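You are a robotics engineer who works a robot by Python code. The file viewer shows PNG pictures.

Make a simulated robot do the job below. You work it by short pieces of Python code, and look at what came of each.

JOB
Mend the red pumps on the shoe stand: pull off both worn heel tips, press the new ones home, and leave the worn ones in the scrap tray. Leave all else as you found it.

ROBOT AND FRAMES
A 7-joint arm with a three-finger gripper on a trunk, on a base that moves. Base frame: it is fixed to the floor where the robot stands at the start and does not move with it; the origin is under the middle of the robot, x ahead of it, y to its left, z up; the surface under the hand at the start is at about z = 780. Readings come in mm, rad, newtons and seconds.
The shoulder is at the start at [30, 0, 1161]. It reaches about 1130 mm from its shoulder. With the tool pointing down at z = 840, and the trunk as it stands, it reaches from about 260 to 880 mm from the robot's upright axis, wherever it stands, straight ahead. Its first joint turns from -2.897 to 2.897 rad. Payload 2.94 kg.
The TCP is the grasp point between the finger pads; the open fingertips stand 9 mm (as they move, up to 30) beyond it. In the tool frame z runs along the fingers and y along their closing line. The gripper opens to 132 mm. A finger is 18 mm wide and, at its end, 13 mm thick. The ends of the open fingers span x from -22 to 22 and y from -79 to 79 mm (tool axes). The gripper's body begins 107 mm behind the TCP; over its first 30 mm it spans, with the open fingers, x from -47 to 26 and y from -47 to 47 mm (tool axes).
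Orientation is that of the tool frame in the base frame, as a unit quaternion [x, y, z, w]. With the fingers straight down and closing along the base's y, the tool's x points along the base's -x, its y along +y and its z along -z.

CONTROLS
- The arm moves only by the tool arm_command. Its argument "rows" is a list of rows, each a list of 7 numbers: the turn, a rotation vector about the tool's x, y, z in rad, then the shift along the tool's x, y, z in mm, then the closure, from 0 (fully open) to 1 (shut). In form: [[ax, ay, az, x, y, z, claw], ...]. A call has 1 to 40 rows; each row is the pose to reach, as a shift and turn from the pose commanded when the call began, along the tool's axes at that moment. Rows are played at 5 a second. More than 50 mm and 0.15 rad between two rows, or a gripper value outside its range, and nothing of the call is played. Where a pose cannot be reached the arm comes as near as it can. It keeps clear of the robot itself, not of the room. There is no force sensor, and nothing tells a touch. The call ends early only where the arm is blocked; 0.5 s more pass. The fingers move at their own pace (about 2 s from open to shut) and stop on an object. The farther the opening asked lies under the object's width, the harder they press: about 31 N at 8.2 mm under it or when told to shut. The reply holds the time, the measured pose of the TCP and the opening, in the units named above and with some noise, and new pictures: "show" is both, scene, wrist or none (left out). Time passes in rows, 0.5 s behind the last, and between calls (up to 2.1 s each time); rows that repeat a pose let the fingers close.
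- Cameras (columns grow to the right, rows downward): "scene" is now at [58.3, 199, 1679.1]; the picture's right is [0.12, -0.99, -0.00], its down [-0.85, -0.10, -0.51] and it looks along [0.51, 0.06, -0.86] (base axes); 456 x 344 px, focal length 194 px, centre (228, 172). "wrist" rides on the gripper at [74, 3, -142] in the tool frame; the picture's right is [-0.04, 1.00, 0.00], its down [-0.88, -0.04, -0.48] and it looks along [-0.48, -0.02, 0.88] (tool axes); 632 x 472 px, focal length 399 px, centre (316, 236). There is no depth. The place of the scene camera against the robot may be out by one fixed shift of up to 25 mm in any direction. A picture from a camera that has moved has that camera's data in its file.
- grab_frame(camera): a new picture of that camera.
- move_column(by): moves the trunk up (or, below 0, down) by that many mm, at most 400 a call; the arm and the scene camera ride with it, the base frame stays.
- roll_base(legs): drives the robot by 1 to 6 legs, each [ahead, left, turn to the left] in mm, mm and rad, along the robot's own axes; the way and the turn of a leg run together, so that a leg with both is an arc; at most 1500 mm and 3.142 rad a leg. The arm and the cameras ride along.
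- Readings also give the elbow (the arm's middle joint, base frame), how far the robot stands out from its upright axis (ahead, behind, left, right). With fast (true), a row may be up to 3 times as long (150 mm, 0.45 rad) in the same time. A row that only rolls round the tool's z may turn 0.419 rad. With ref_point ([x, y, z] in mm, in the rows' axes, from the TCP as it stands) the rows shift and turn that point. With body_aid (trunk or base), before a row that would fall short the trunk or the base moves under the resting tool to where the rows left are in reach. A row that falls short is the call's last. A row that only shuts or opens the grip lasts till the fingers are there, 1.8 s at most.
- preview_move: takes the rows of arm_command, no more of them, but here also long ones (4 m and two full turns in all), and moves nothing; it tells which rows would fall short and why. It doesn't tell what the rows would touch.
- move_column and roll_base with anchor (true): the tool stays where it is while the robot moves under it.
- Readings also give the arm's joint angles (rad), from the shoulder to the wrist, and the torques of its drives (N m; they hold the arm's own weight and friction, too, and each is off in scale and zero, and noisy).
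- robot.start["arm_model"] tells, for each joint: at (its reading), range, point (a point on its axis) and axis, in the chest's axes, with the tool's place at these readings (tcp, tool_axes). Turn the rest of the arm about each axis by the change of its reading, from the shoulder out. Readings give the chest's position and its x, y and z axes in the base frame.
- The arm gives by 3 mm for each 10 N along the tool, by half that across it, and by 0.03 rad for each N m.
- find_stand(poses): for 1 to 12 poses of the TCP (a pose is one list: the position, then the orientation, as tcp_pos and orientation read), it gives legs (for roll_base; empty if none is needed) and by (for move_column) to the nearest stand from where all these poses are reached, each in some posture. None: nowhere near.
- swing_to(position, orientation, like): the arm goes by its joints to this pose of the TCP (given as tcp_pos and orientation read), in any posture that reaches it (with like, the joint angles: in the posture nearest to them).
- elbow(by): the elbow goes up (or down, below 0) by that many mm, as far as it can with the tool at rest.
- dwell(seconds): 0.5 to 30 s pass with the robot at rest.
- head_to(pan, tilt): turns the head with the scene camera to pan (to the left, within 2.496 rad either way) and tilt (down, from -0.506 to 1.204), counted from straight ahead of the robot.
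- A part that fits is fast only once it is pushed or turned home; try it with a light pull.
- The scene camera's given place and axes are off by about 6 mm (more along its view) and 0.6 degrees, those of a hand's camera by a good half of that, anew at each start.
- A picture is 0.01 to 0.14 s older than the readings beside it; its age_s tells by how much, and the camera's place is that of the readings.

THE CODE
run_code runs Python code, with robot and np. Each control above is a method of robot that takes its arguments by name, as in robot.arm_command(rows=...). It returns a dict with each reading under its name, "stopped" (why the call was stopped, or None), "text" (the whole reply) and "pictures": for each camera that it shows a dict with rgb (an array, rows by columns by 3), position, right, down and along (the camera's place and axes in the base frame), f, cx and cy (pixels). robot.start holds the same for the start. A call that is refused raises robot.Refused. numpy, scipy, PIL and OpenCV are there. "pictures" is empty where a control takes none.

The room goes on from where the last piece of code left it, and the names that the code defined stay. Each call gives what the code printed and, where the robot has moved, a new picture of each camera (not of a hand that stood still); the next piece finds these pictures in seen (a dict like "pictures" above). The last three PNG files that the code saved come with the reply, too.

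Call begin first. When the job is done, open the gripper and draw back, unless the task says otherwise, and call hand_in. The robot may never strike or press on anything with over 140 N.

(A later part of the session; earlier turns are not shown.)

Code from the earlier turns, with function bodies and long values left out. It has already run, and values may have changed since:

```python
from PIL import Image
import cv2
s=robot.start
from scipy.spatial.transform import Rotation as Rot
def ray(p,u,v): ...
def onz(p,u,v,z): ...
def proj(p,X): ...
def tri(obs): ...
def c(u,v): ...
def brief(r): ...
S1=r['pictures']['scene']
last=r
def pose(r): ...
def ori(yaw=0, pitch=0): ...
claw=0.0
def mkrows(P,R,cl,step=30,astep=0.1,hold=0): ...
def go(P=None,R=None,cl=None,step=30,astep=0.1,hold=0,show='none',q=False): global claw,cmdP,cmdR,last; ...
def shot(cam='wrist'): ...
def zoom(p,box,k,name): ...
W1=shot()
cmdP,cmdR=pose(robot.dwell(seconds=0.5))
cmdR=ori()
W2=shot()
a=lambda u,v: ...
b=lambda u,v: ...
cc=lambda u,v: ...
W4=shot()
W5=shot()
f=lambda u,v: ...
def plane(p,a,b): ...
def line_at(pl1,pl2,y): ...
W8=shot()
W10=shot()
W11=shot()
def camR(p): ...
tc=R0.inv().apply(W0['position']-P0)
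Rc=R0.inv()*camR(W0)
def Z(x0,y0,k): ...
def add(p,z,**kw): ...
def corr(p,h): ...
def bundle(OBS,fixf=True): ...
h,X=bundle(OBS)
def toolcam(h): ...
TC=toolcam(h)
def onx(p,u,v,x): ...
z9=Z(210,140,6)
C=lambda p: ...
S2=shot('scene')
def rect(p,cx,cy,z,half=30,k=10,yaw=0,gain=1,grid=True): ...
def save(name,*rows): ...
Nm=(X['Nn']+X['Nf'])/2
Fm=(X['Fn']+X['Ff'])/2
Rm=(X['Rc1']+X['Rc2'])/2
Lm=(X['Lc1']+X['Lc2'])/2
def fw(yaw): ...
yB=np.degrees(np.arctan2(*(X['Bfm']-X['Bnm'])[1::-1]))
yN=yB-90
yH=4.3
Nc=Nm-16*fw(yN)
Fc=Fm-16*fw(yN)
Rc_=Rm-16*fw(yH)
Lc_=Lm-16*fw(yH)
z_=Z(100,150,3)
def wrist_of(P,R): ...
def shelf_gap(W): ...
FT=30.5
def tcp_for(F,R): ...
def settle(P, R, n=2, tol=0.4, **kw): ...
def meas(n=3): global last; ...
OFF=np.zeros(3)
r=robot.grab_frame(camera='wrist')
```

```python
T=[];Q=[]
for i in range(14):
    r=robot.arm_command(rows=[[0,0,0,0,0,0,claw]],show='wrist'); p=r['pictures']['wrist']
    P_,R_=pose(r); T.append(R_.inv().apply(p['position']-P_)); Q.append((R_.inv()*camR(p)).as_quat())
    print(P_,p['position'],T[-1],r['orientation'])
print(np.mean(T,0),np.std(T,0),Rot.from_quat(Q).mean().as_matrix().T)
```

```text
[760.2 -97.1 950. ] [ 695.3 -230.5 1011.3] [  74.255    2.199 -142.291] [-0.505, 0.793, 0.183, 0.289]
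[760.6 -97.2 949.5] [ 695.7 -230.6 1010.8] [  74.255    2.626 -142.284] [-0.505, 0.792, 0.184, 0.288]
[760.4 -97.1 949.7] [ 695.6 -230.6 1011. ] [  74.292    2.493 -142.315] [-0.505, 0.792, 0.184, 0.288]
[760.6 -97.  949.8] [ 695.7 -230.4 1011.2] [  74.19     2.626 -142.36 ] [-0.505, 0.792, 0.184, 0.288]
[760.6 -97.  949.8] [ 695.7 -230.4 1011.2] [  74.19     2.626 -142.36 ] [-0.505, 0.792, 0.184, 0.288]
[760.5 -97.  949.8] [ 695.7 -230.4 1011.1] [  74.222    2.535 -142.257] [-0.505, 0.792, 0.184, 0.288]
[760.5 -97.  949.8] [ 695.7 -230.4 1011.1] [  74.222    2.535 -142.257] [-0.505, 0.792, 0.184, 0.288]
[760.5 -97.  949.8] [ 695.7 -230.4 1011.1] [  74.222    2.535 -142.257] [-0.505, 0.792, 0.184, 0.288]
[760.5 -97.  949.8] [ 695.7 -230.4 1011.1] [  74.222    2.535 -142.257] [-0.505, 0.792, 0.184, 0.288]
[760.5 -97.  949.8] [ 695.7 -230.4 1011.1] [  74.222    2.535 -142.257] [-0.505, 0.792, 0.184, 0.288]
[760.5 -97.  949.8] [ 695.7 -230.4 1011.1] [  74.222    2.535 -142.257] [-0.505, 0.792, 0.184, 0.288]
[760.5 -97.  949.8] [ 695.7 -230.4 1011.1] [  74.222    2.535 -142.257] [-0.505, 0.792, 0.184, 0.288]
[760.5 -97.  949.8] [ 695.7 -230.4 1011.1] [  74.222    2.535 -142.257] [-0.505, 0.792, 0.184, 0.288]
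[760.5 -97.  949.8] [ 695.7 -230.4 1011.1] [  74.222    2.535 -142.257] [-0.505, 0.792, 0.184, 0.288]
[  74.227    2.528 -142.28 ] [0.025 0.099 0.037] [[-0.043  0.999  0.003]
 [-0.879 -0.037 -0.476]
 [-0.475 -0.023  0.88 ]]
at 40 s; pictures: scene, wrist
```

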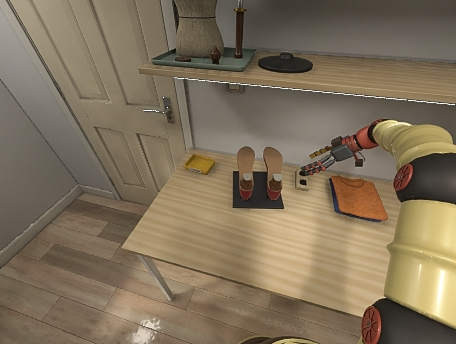

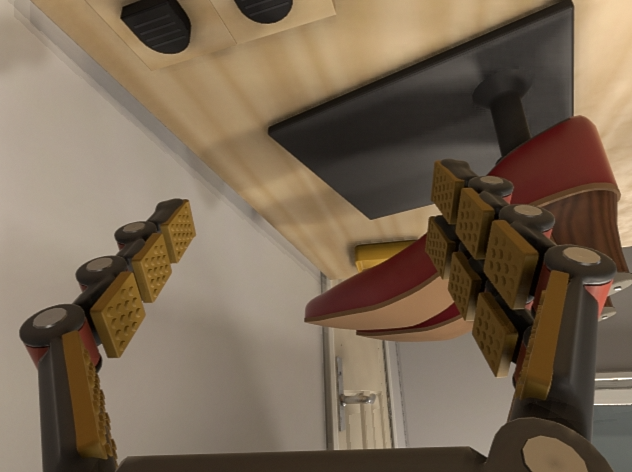

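```python
Rc=Rot.from_quat([Rc.as_quat(),Rot.from_quat(Q).mean().as_quat()]).mean(); tc=np.array([74.1,2.8,-142.1]); TC=toolcam(h)
for n,uv,x in [('s+',(356,293),9),('s-',(377,500),-9),('a+',(842,108),22),('a-',(842,330),4),('b+',(842,430),-4),('b-',(843,625),-22)]:
    print(n,onx(TC,*z9(*uv),x))
def meas():
    p=shot(); Rt=camR(p)*Rc.inv(); return p['position']-Rt.apply(tc),Rt
print(meas()[0]-cmdP)
CL=lambda w:1-w/132.1
go([620,-60,1020],ori(20,30),cl=CL(52))
go([560,100,1020],ori(yH,20))
RL=ori(yH,10)
FL=Lm-9.5*fw(yH); FL[2]=951.8
PL=tcp_for(FL,RL); print(PL,wrist_of(PL,RL),shelf_gap(wrist_of(PL,RL)),shelf_gap(wrist_of(PL+[0,0,22],RL)))
settle(PL+[-30,0,18],RL)
W12=shot(); zoom(W12,(200,130,430,310),5,'a.png')
```

```text
s+ [  9.    -18.962  30.262]
s- [ -9.    -19.102  30.751]
a+ [22.    18.413 29.949]
a- [ 4.    18.415 30.757]
b+ [-4.    18.29  29.565]
b- [-22.     18.357  30.152]
[ 0.955  2.567 -0.159]
pos [ 622.4  -58.9 1017.9] err [ 2.4  1.1 -2.1] rot err [ 0.    -0.002  0.001] w 51.5 elb [104.4, -19.8, 1380.1] tq [0.06, -14.18, -27.91, -15.0, 0.92, -1.25, 0.05]
pos [ 557.5  100.5 1021. ] err [-2.5  0.5  1. ] rot err [ 0.003 -0.001  0.001] w 51.5 elb [67.8, 11.1, 1388.9] tq [-0.16, -11.95, -26.38, -15.4, 0.15, -1.06, 0.03]
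[636.387 177.349 981.837] [ 589.981  173.86  1245.765] 82.06673939249792 67.91623327731381
at [606.959 176.438 999.221] err [ 0.572 -0.911 -0.616] rot [-0.002 -0.002 -0.002] w 51.5 gap 96.0 elb [171.1, 45.2, 1367.8] tq [-0.64, -17.51, -29.18, -14.55, 0.1, -0.65, 0.06]
at 48 s; pictures: scene, wrist, a.png
```

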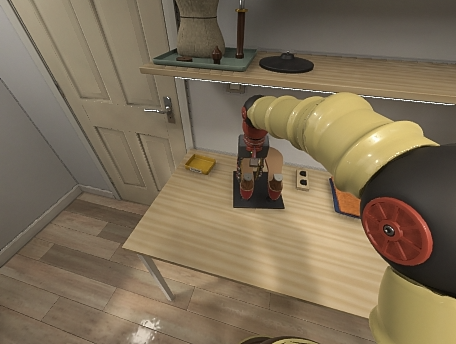

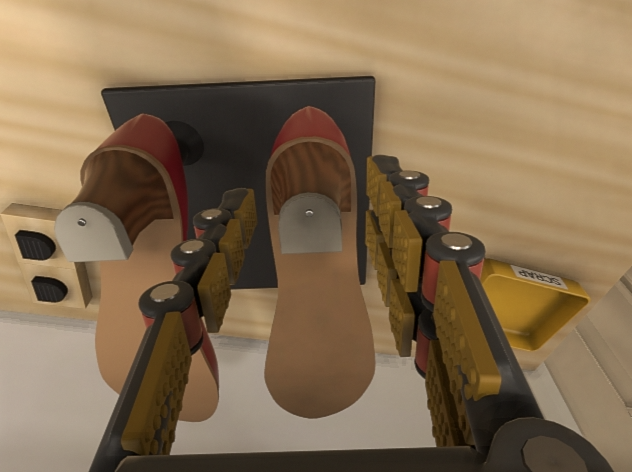

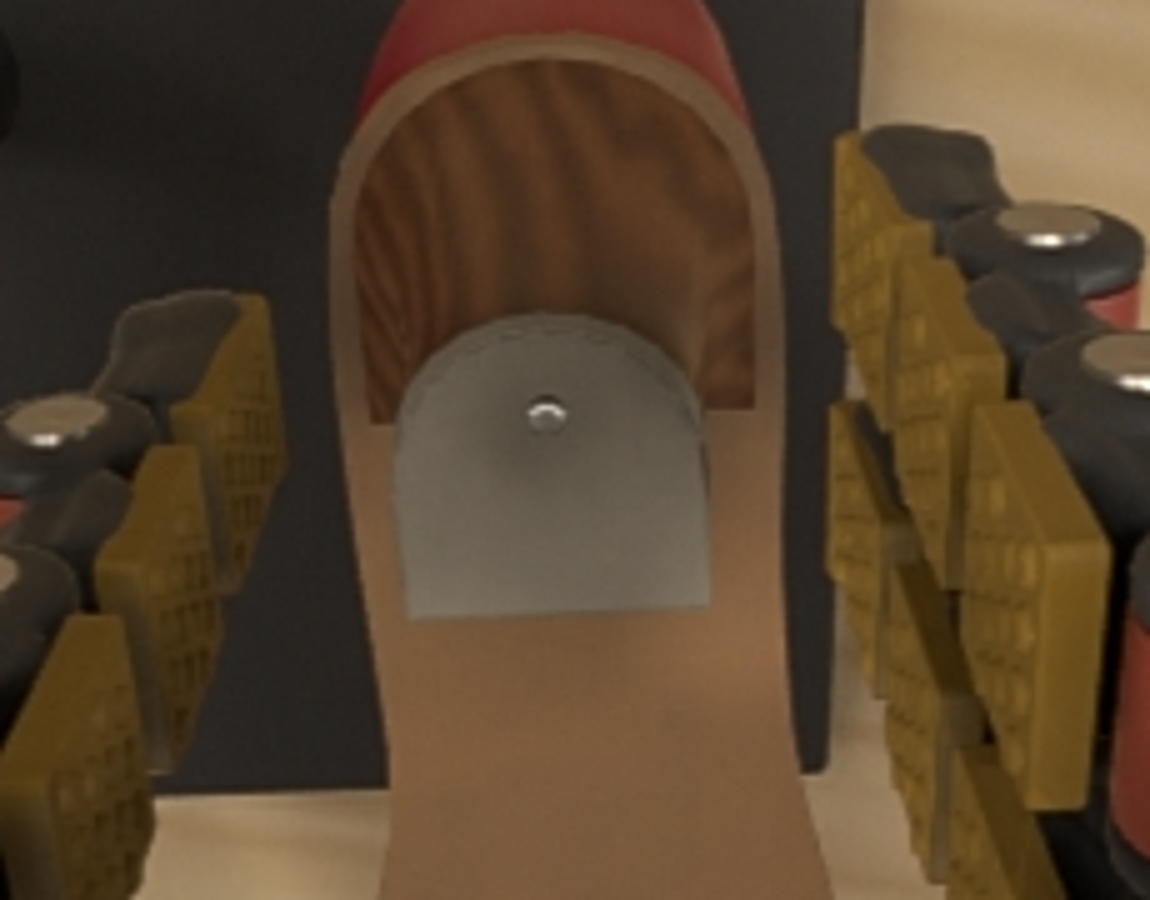

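```python
tc[1]=3.1; TC=toolcam(h)
z_=Z(200,130,5)
for n,uv in dict(Lpin=(546,413),Lc1=(408,619),Lc2=(710,604)).items(): print(n,proj(C(W12),X[n])-z_(*uv), onz(C(W12),*z_(*uv),X[n][2])-X[n])
add(W12,z_,Lpin=(546,413),Lc1=(408,619),Lc2=(710,604))
settle(PL+[0,0,14],RL,step=10)
settle(PL,RL,step=5)
W13=shot(); zoom(W13,(200,110,430,290),5,'a.png')
S3=shot('scene'); zoom(S3,(200,50,340,170),8,'b.png')
```

```text
Lpin [0.396 0.292] [-0.18  -0.209  0.   ]
Lc1 [0.986 0.113] [-0.071 -0.542  0.   ]
Lc2 [0.93  1.595] [-1.143 -0.596  0.   ]
at [636.142 177.582 994.788] err [-0.246  0.233 -1.049] rot [-0.002  0.001 -0.001] w 51.5 gap 73.3 elb [199.9, 51.3, 1355.2] tq [-1.03, -19.14, -30.76, -15.32, 0.07, -0.5, 0.06]
at [637.756 176.578 983.301] err [ 1.369 -0.771  1.464] rot [-0.002 -0.002 -0.003] w 51.5 gap 80.5 elb [200.6, 52.7, 1356.9] tq [-0.03, -19.2, -29.95, -14.33, 0.21, -0.72, 0.02]
at 53 s; pictures: scene, wrist, a.png, b.png
```

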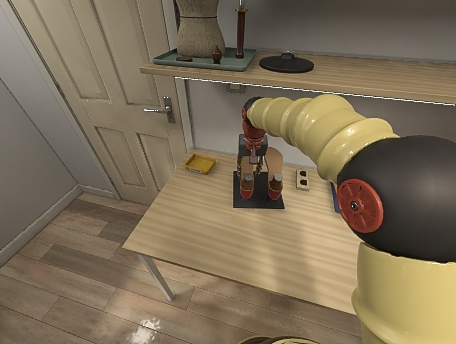

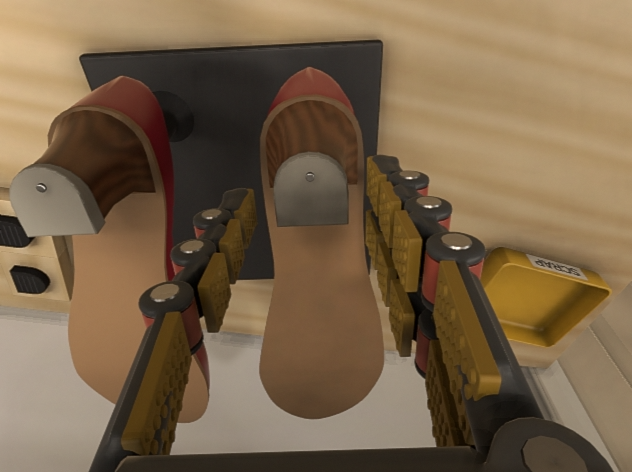

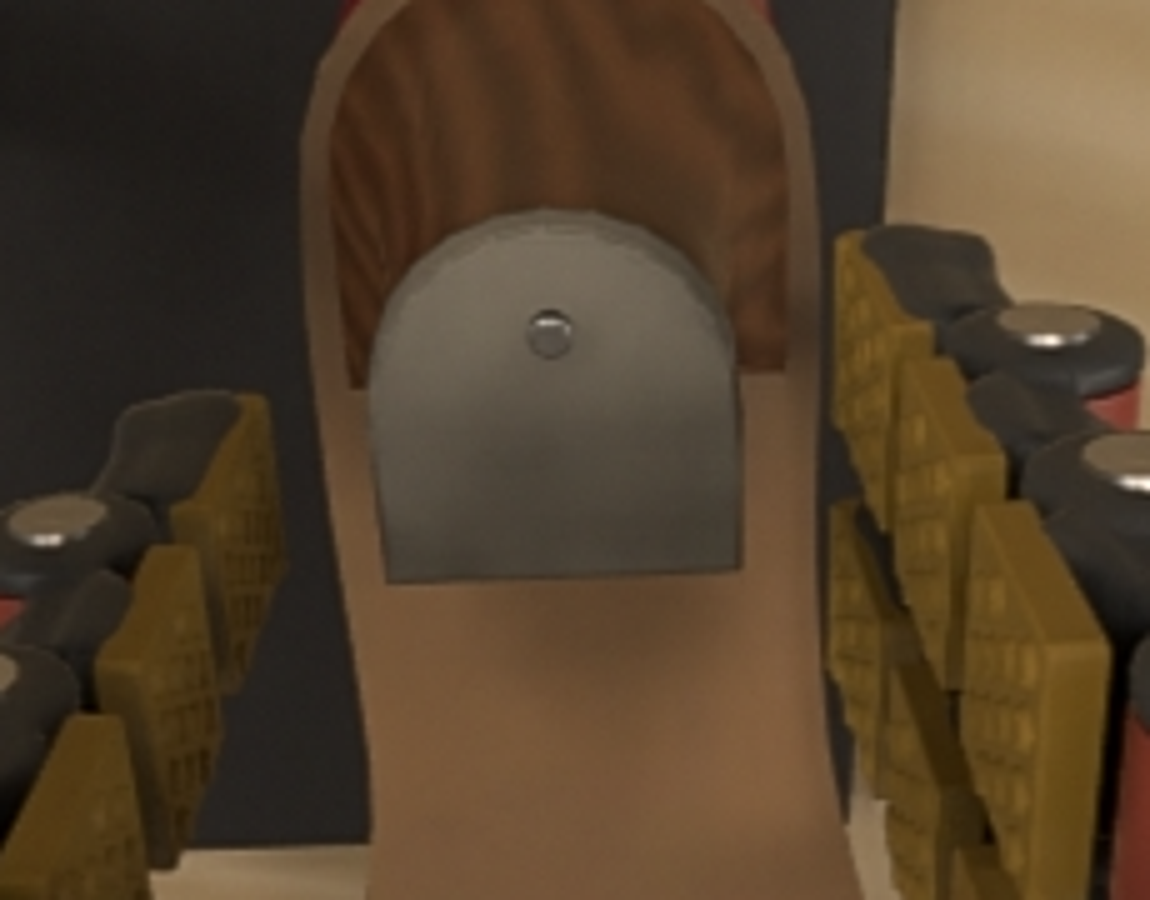

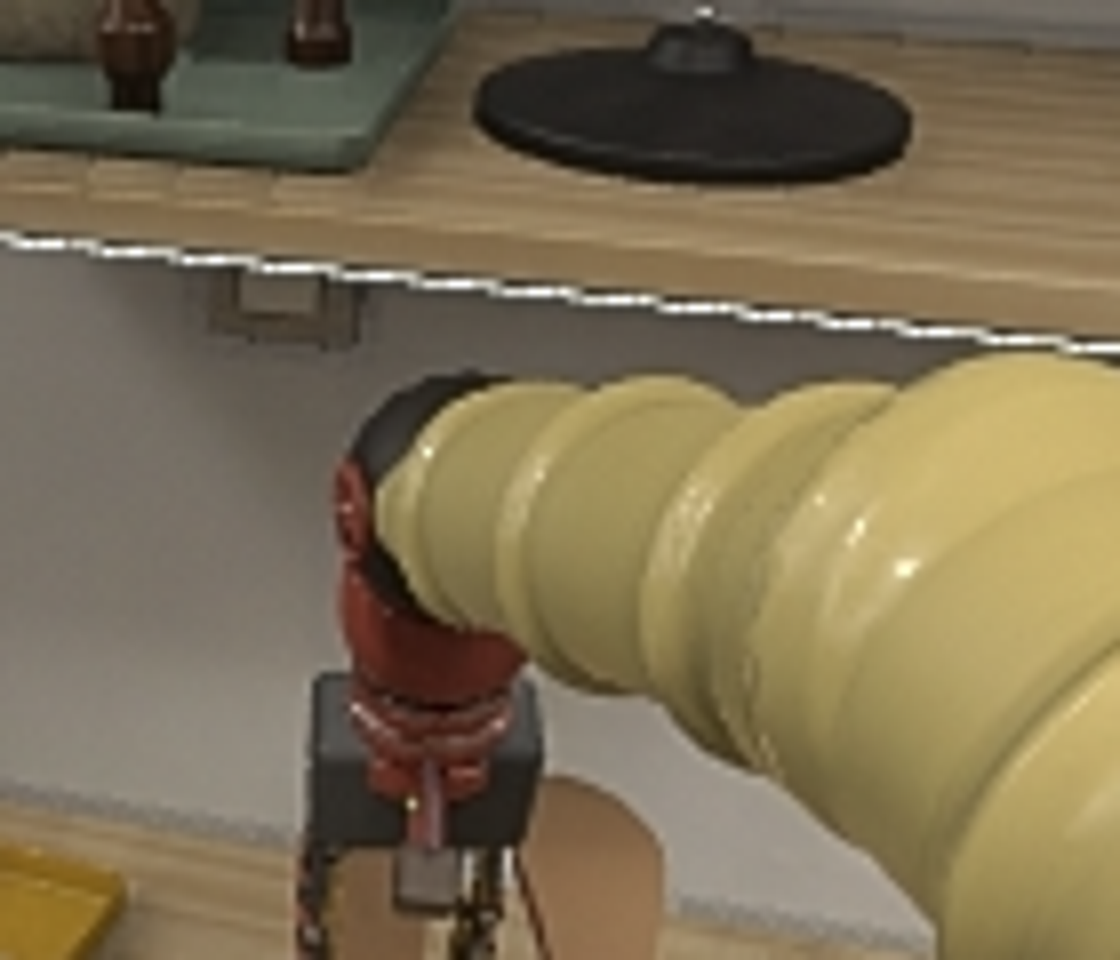

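```python
z_=Z(200,110,5)
for n,uv in dict(Lpin=(550,334),Lc1=(387,583),Lc2=(742,569)).items(): print(n,proj(C(W13),X[n])-z_(*uv), onz(C(W13),*z_(*uv),X[n][2])-X[n])
p_,R_=meas(); print(last['tcp_pos'],p_,cmdP)
Wc=wrist_of(p_,R_); print(proj(S3,Wc),(Wc-S3['position'])@S3['along'],200+455/8,50+372/8)
for i in range(3):
    r=robot.dwell(seconds=0.5); print(r['tcp_pos'],meas()[0],r['joint angles'],r['chest position'],r['robot x, y, heading'])
```

```text
Lpin [-0.036 -0.646] [0.323 0.022 0.   ]
Lc1 [1.047 0.04 ] [-0.013 -0.494  0.   ]
Lc2 [0.472 1.05 ] [-0.612 -0.273  0.   ]
[637.5, 176.9, 982.7] [637.756 176.578 983.301] [636.276 175.176 985.632]
[256.738 114.546] 541.279575750989 256.875 96.5
[637.5, 176.9, 982.6] [637.651 176.48  983.197] [-0.298, 0.162, 0.337, 1.428, -0.047, 1.042, 0.246] [3.4, 1.8, 957.0] [0.8, -3.1, -0.004]
[637.5, 176.9, 982.6] [637.661 176.475 983.304] [-0.298, 0.162, 0.335, 1.428, -0.047, 1.042, 0.246] [3.4, 1.8, 957.0] [0.8, -3.1, -0.004]
[637.5, 176.9, 982.7] [637.661 176.475 983.304] [-0.298, 0.162, 0.335, 1.428, -0.047, 1.042, 0.246] [3.4, 1.8, 957.0] [0.8, -3.1, -0.004]
at 54 s; pictures: scene, wrist
```

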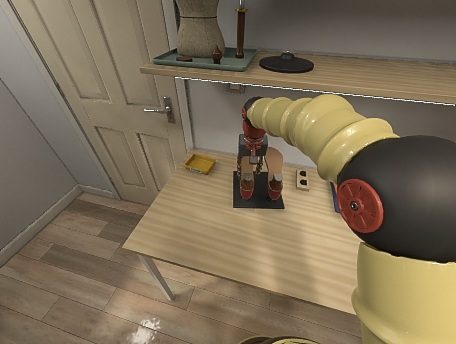

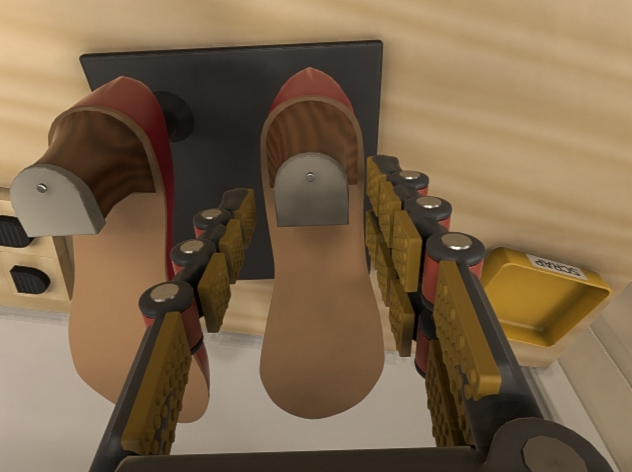

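```python
def trim(P,R,n=6,tol=0.5,g=0.6,v=False):
    for i in range(n):
        p,Rm=meas(); e=np.array(P)-p
        if v: print('  e',-e)
        if np.linalg.norm(e)<tol: break
        go(cmdP+g*e,R,q=True)
    p,Rm=meas(); OFF[:]=cmdP-p
    print('at',p,'err',p-P,'rot',(Rm*R.inv()).as_rotvec(),'w',last['width'],'gap',round(shelf_gap(wrist_of(p,Rm)),1),'tq',last['joint torques'])
def settle(P,R,n=6,tol=0.5,v=False,**kw):
    go(P+OFF,R,q=True,**kw); trim(P,R,n,tol,v=v)
def st(tag=''):
    p,Rm=meas(); print(tag,'p',p,'cmd-p',cmdP-p,'rot',(Rm*cmdR.inv()).as_rotvec(),'w',last['width'],'gap',round(shelf_gap(wrist_of(p,Rm)),1),'tq',last['joint torques']); return p,Rm
trim(PL,RL,v=True)
go(cl=CL(38),hold=2,q=True); st()
go(cl=CL(22),hold=6,q=True); st('grip')
W14=shot(); zoom(W14,(200,110,430,290),5,'a.png')
for i in range(2):
    go(cmdP+[0,0,3],q=True); st('up')
W15=shot(); zoom(W15,(200,110,430,290),5,'b.png')
```

```text
e [ 1.273 -0.874  1.467]
  e [0.123 1.007 0.854]
  e [1.112 0.729 0.206]
  e [-0.564 -0.109 -0.534]
  e [-1.596  0.765 -0.556]
  e [-0.276 -0.014 -0.243]
at [636.112 177.335 981.594] err [-0.276 -0.014 -0.243] rot [-0.002 -0.001 -0.002] w 51.5 gap 82.6 tq [-0.14, -18.88, -30.28, -14.71, 0.15, -0.54, 0.05]
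 p [636.269 177.291 981.68 ] cmd-p [-0.202 -3.026  3.089] rot [-0.003  0.    -0.002] w 37.6 gap 82.3 tq [-0.43, -19.04, -30.3, -14.7, 0.1, -0.57, 0.03]
grip p [636.191 177.796 982.503] cmd-p [-0.124 -3.531  2.266] rot [ 0.007  0.006 -0.002] w 33.8 gap 80.4 tq [0.31, -18.94, -31.21, -16.12, -0.3, -1.51, 0.12]
up p [636.269 177.874 982.51 ] cmd-p [-0.202 -3.609  5.259] rot [ 0.006  0.007 -0.002] w 33.8 gap 80.1 tq [0.33, -21.84, -35.11, -18.33, -0.1, -1.17, 0.08]
up p [635.407 178.286 981.901] cmd-p [ 0.66  -4.021  8.868] rot [ 0.004  0.009 -0.001] w 33.8 gap 80.9 tq [0.39, -25.13, -40.65, -22.51, -0.19, -1.79, 0.06]
at 61 s; pictures: scene, wrist, a.png, b.png
```

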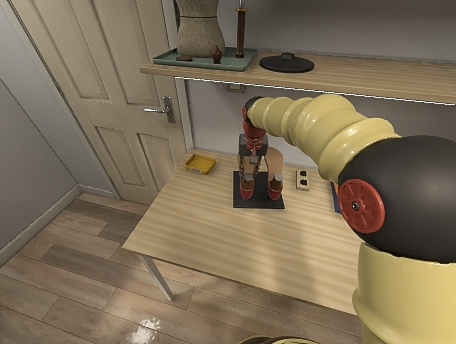

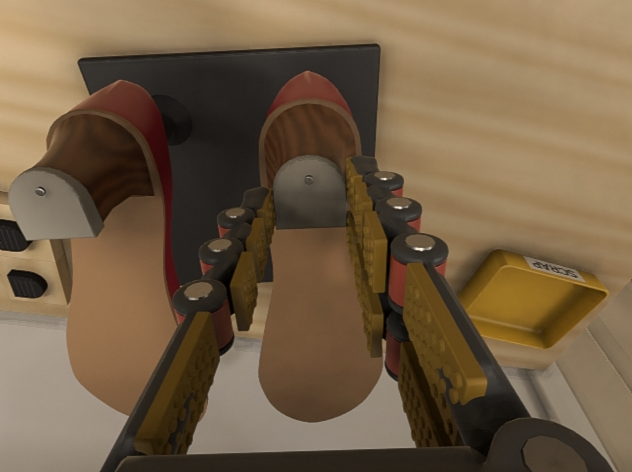

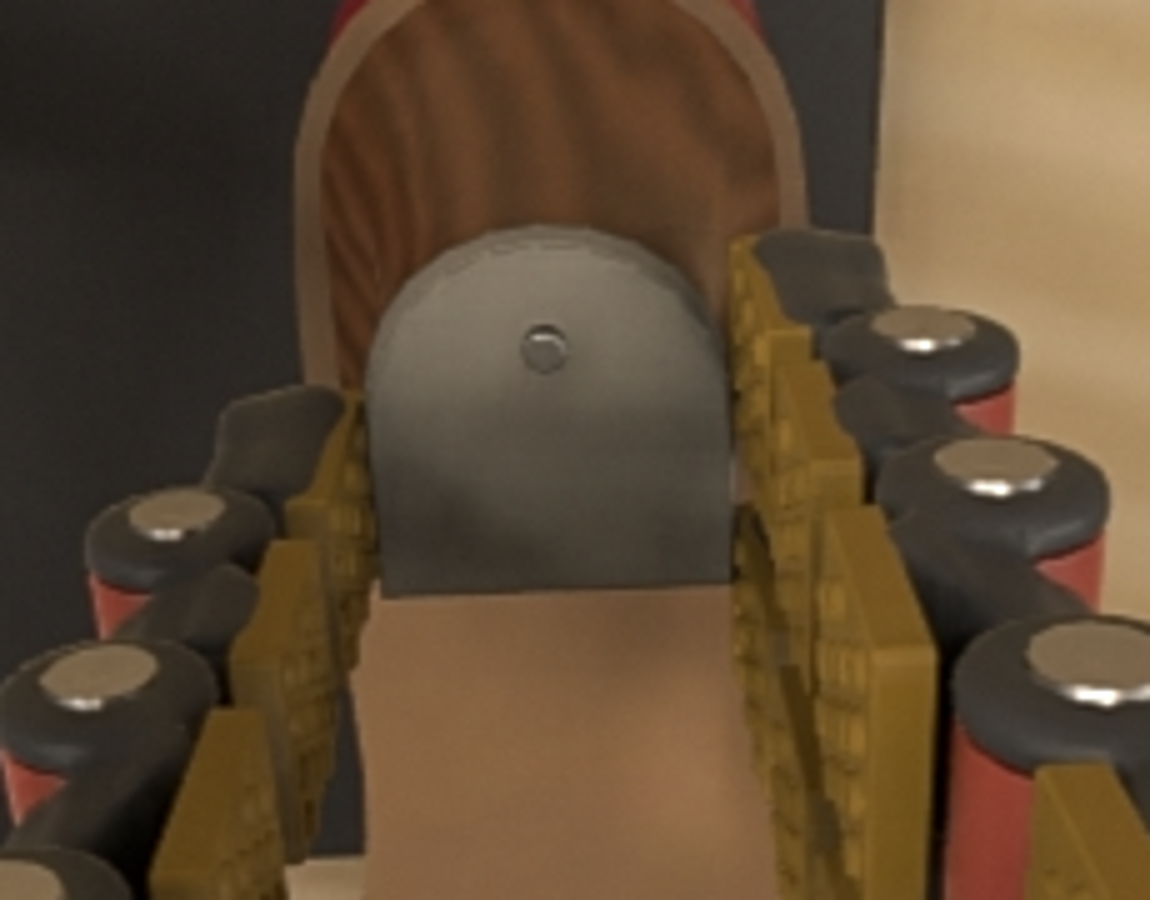

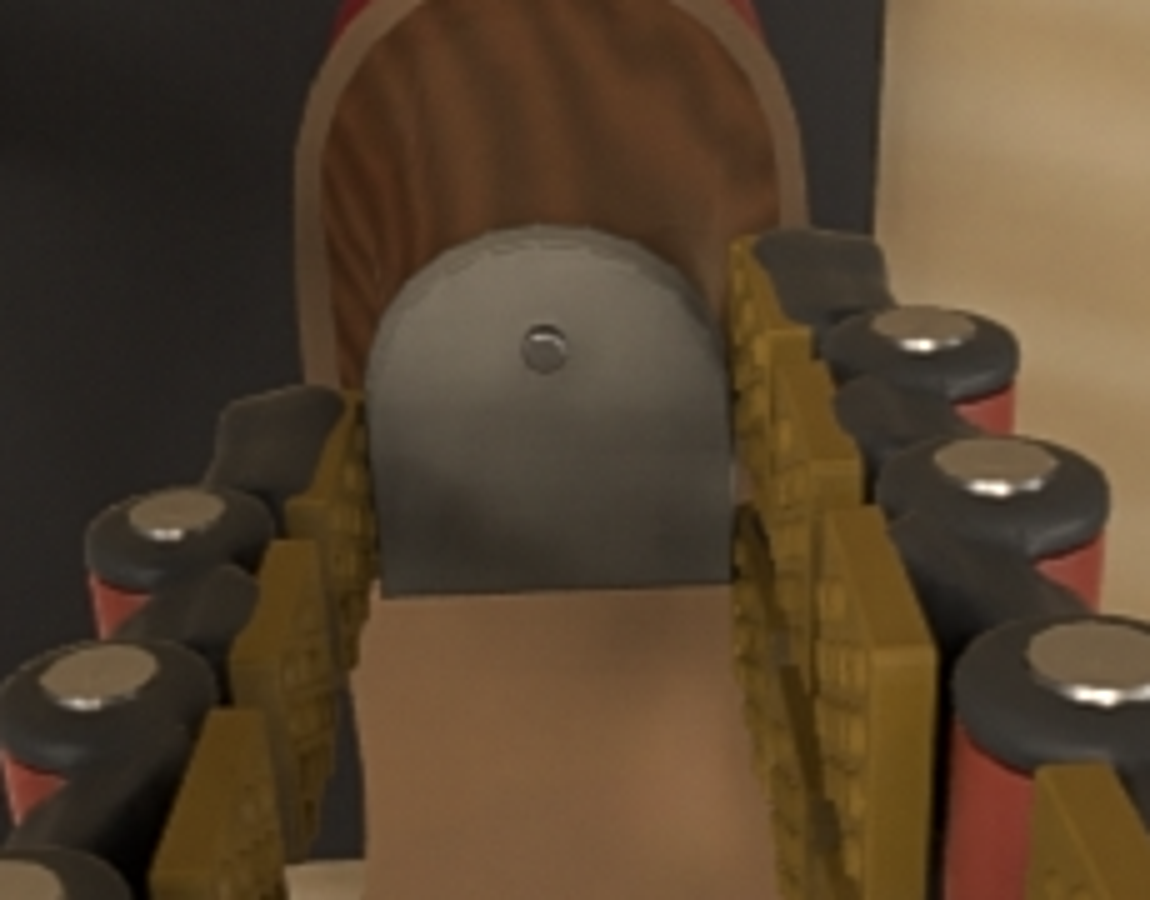

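```python
for i in range(5):
    go(cmdP+[0,0,2.5],q=True); p,_=st('up')
    if p[2]>986: break
W15=shot(); zoom(W15,(200,110,430,290),5,'b.png')
```

```text
up p [635.075 176.906 991.861] cmd-p [ 0.992 -2.641  1.408] rot [ 0.005  0.002 -0.002] w 33.8 gap 75.5 tq [0.1, -18.42, -29.95, -15.16, 0.16, -0.49, 0.01]
at 62 s; pictures: scene, wrist, b.png
```

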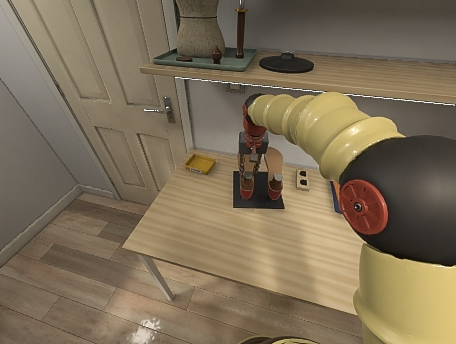

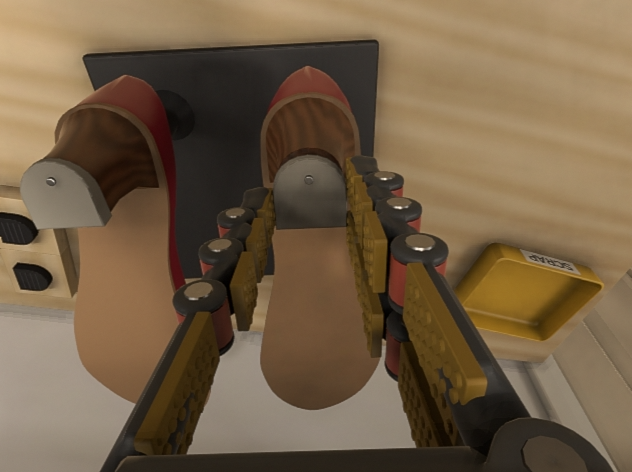

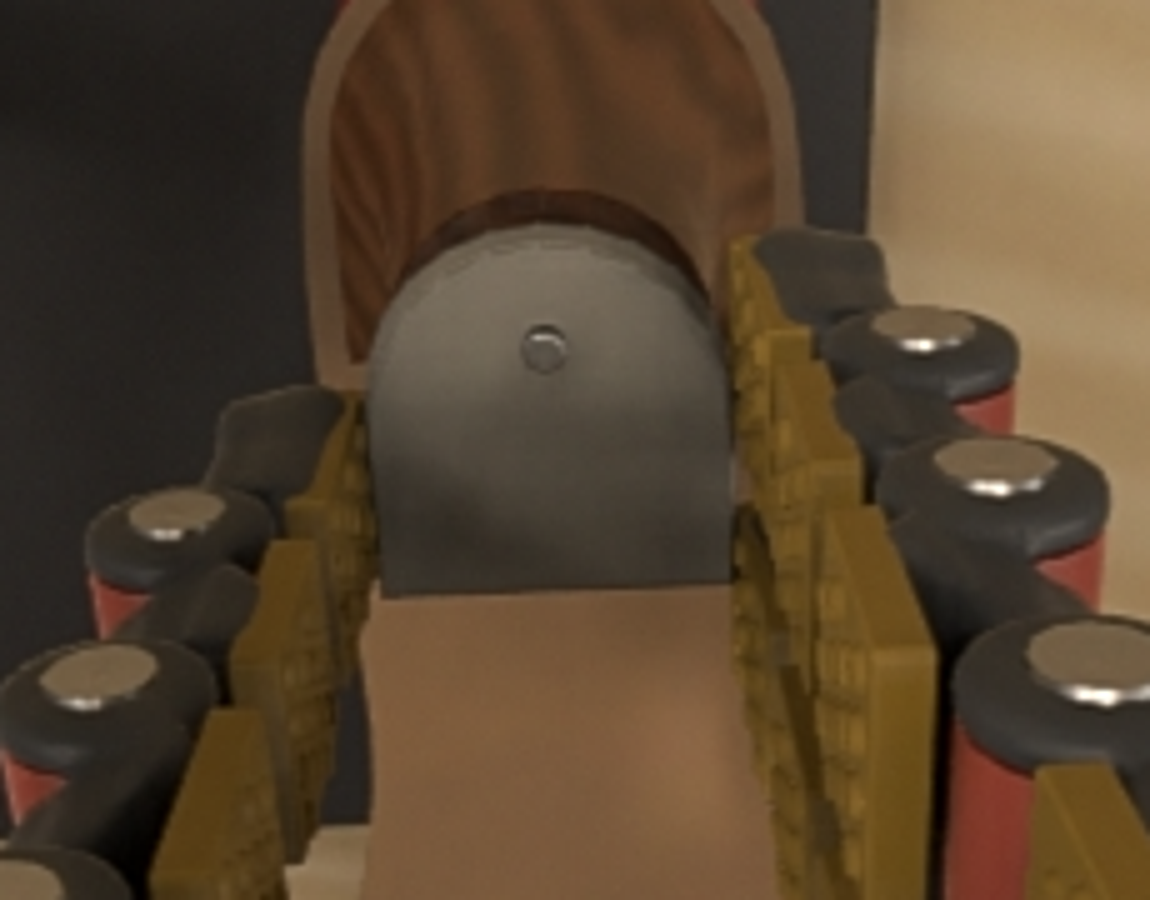

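```python
go(cmdP+[0,0,13],q=True,step=4); st('up')
W16=shot(); zoom(W16,(200,90,430,270),5,'a.png')
S4=shot('scene'); zoom(S4,(215,145,295,215),12,'b.png')
```

```text
up p [ 636.803  176.813 1005.33 ] cmd-p [-0.736 -2.547  0.939] rot [ 0.005  0.003 -0.003] w 33.8 gap 65.7 tq [0.1, -18.57, -30.28, -14.96, 0.2, -0.51, 0.03]
at 64 s; pictures: scene, wrist, a.png, b.png
```

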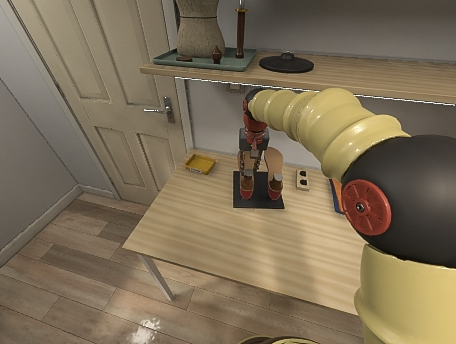

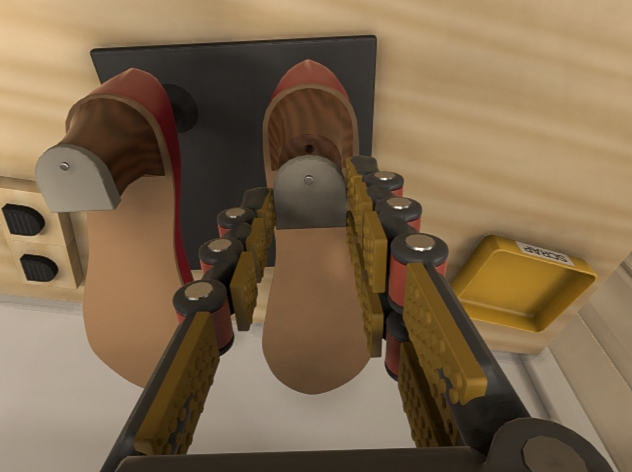

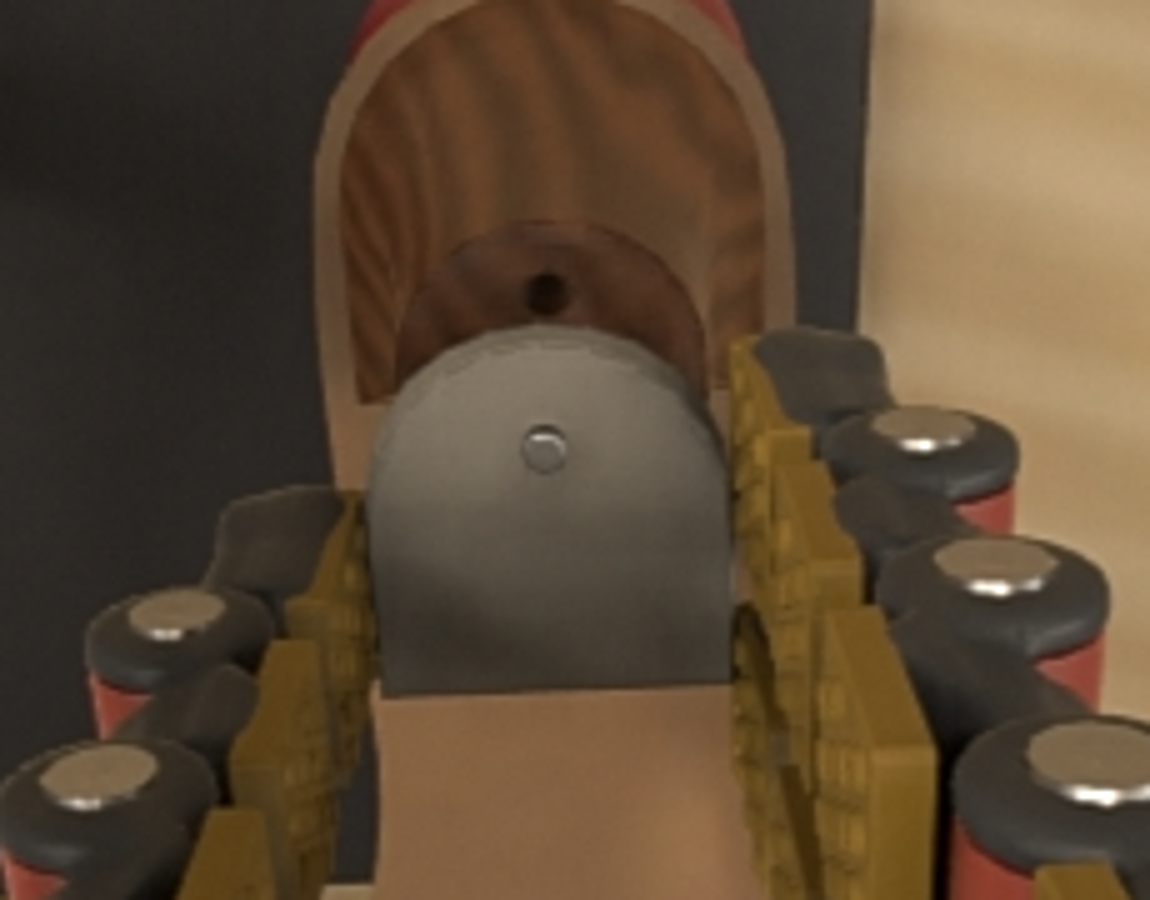

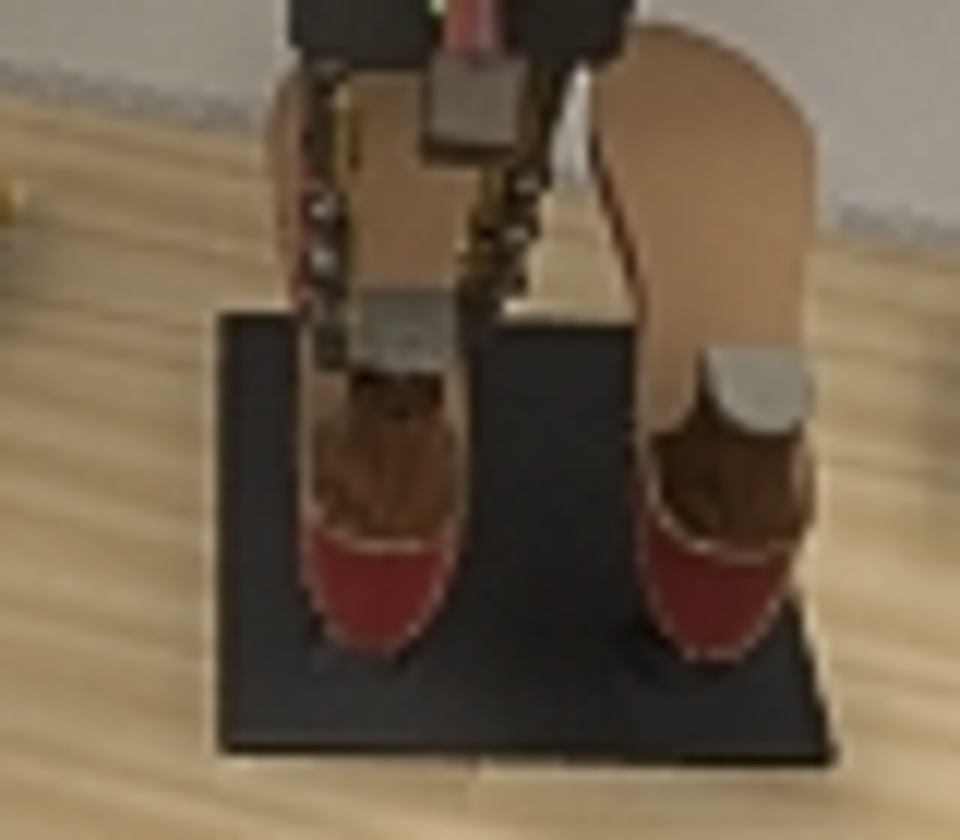

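```python
go(cmdP+[-55,0,0],q=True,step=15); st()
W17=shot(); zoom(W17,(200,130,430,310),5,'a.png')
go([640,300,1000],ori(15,20),q=True); st()
go([760,380,920],ori(20,28),q=True); st()
W18=shot(); Image.fromarray(W18['rgb']).resize((1264,944),Image.BICUBIC).save('b.png')
zoom(W16,(420,220,620,350),6,'c.png')
```

```text
p [ 582.133  178.128 1004.557] cmd-p [-1.066 -3.863  1.711] rot [ 0.005  0.003 -0.001] w 33.8 gap 115.3 tq [-0.69, -16.31, -28.99, -15.0, 0.15, -0.49, 0.08]
 p [641.874 304.68  997.26 ] cmd-p [-1.874 -4.68   2.74 ] rot [ 0.003 -0.002  0.003] w 33.8 gap 124.5 tq [-0.03, -19.45, -30.85, -15.33, 0.07, -1.11, 0.02]
 p [760.883 383.797 919.167] cmd-p [-0.883 -3.797  0.833] rot [0.001 0.001 0.002] w 33.8 gap 147.9 tq [0.35, -24.96, -34.09, -15.36, 0.1, -1.66, 0.03]
at 68 s; pictures: scene, wrist, a.png, b.png, c.png
```

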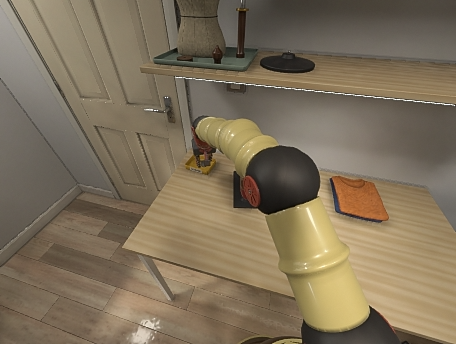

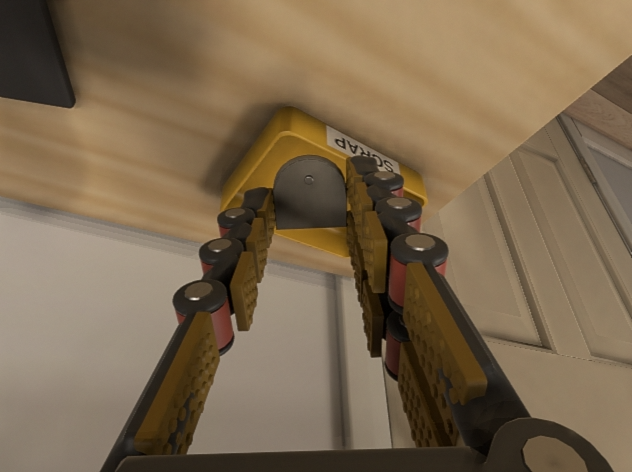

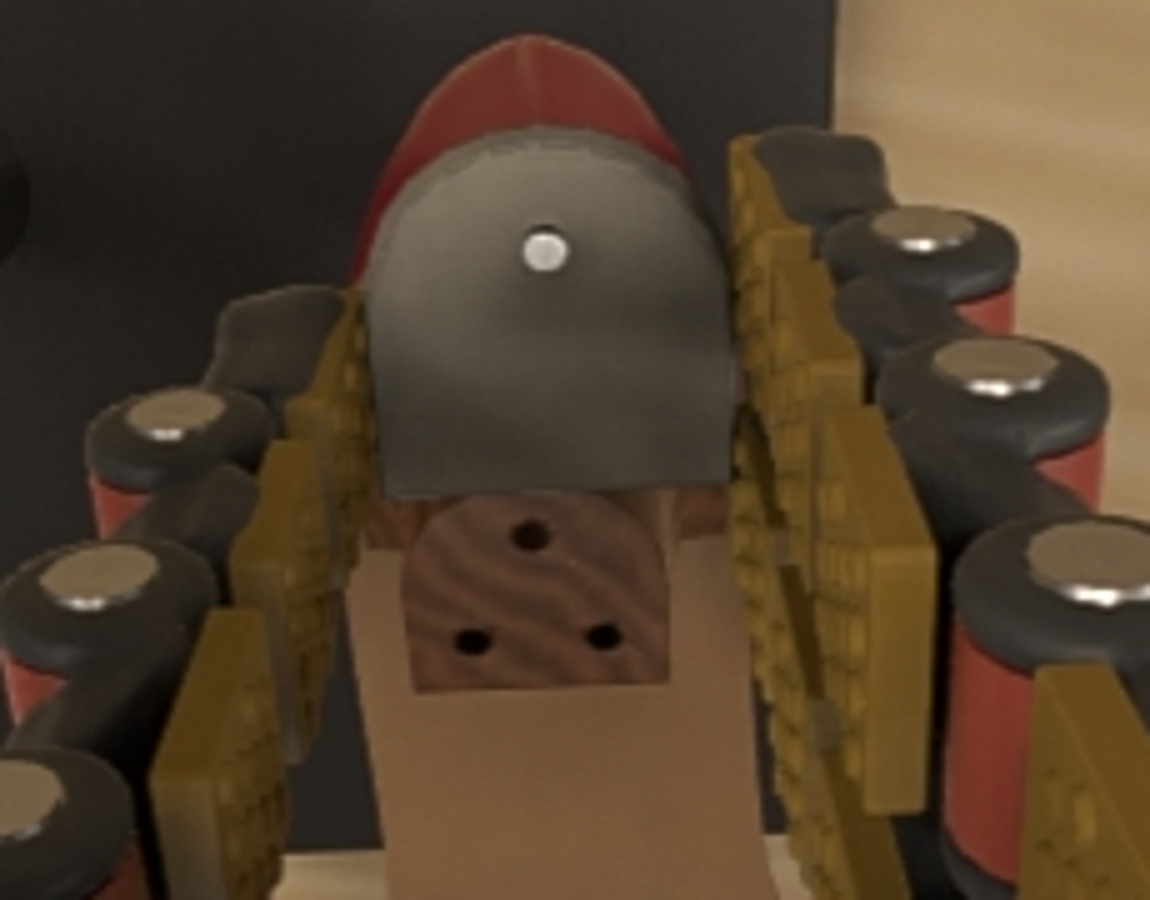

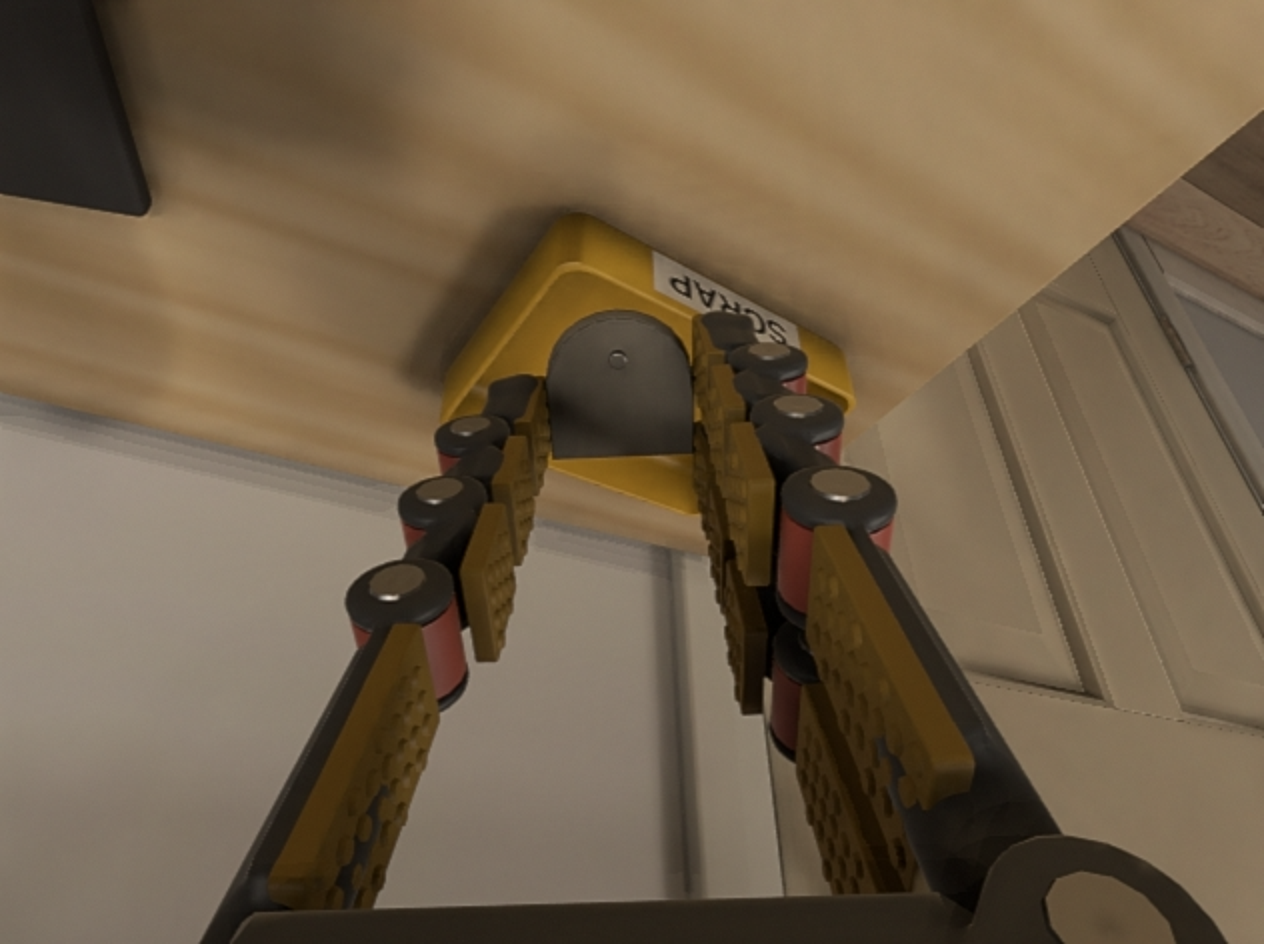

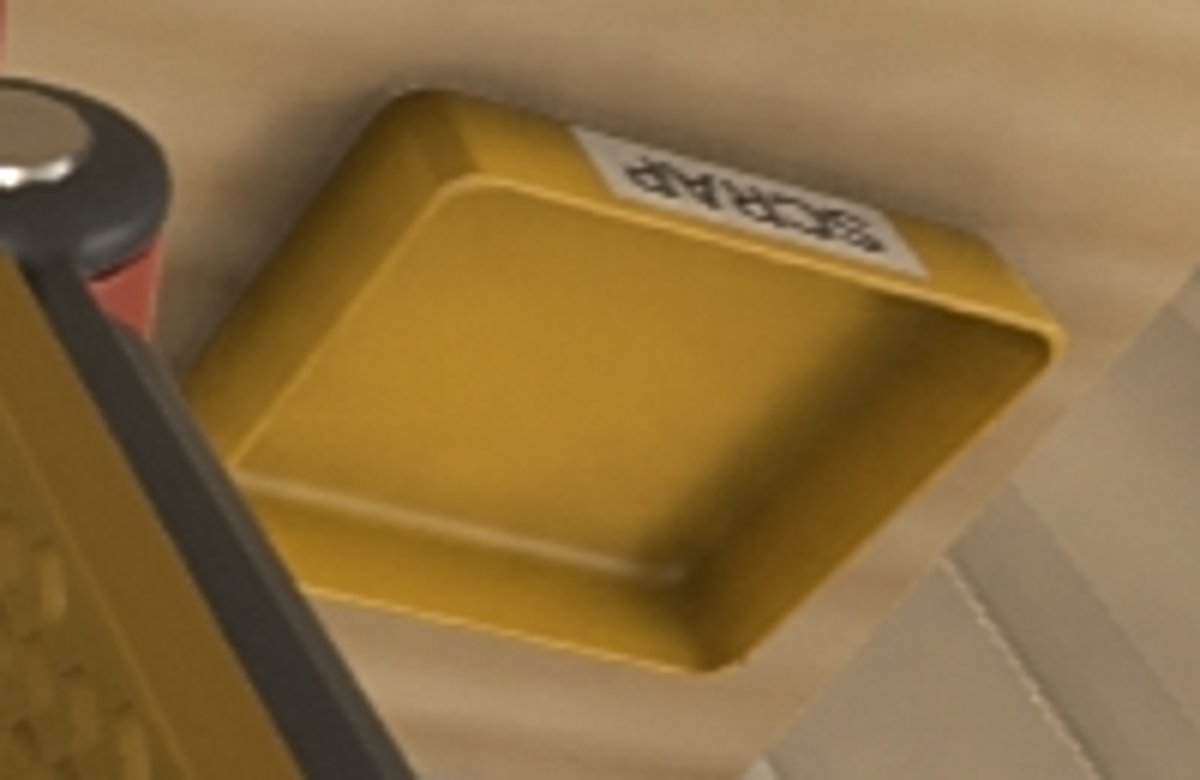

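```python
z_=Z(420,220,6)
a1,e=tri([(C(W16),*z_(462,180)),(C(W18),570/2,265/2)]);print(a1,e)
a2,e=tri([(C(W16),*z_(1060,340)),(C(W18),852/2,402/2)]);print(a2,e)
print('label',tri([(C(W16),*z_(570,127)),(C(W18),652/2,251/2)]))
zr=(a1[2]+a2[2])/2
a3=onz(C(W16),*z_(712,670),zr);print(a3)
Tc=(a1+a3)/2; print('centre',Tc,np.linalg.norm(a2-a1),np.linalg.norm(a3-a2),np.degrees(np.arctan2(*(a3-a2)[1::-1])))
for yaw,pit in [(-10,25),(0,25),(10,25),(20,25),(20,30),(0,32),(10,32)]:
    R_=ori(yaw,pit);P_=tcp_for([Tc[0],Tc[1],795],R_)
    print(yaw,pit,P_,robot.preview_move(rows=mkrows(P_,R_,claw))['text'])
```

```text
[809.129 383.721 805.88 ] [array([0. , 0.3]), array([ 0.1, -0.5])]
[847.974 513.087 804.72 ] [array([0., 0.]), array([-0., -0.])]
label (array([814.849, 415.257, 782.458]), [array([0. , 0.1]), array([ 0. , -0.1])])
[946.314 481.926 805.3  ]
centre [877.721 432.823 805.59 ] 135.07705648998189 103.16052847306865 -17.581957061894656
-10 25 [865.027 435.061 822.642] every row is in reach
0 25 [864.831 432.823 822.642] every row is in reach
10 25 [865.027 430.585 822.642] every row is in reach
20 25 [865.609 428.415 822.642] every row is in reach
20 30 [863.391 427.607 821.414] every row is in reach
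0 32 [861.559 432.823 820.865] every row is in reach
10 32 [861.804 430.017 820.865] every row is in reach
at 68 s; pictures: scene, wrist
```

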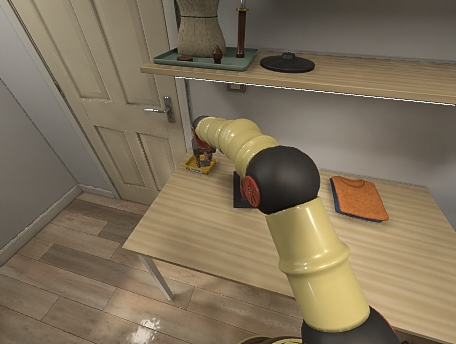

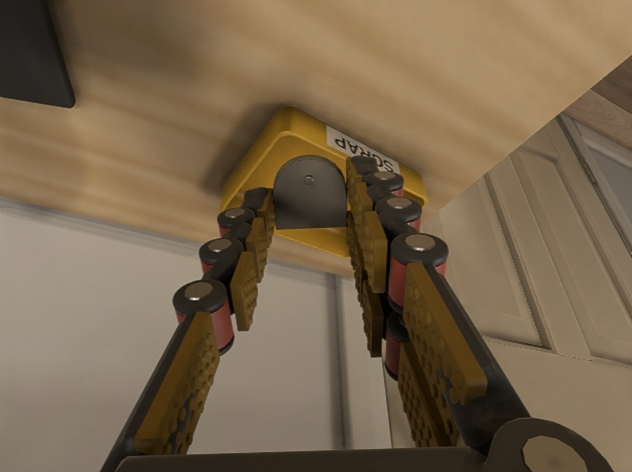

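```python
yT=-17.6
RT=ori(-15,23); FT1=Tc+19*fw(yT+90)+6*fw(yT); FT1[2]=799
PT1=tcp_for(FT1,RT)
print(robot.preview_move(rows=mkrows(PT1,RT,claw))['text'])
go(PT1+[0,0,50]+OFF,RT,q=True); st()
zoom(shot(),(150,60,500,330),3,'a.png')
settle(PT1,RT,n=1,tol=1.5,step=10)
zoom(shot(),(150,60,500,330),3,'b.png')
```

```text
would fall short: row 7 (row 7: the arm is stretched; short by 24.0 mm and 0.087 rad; no clear posture reaches the last pose from here; it does with the base 71.0 mm ahead and 71.0 to the left; it does with the tool turned by [0.227, -0.454, 0.14] rad about the base axes; with body_aid the robot looks for a place from which the rows are in reach)
 p [859.426 439.843 884.181] cmd-p [18.203  9.292 -3.931] rot [-0.001 -0.015  0.105] w 33.8 gap 164.7 tq [0.16, -32.69, -37.26, -16.36, -0.43, -1.02, 0.03]
at [867.686 445.89  832.408] err [-9.988 -6.314  5.333] rot [ 0.004 -0.011  0.102] w 33.8 gap 216.0 tq [-0.78, -32.52, -37.82, -17.44, -0.53, -0.64, 0.06]
at 74 s; pictures: scene, wrist, a.png, b.png
```

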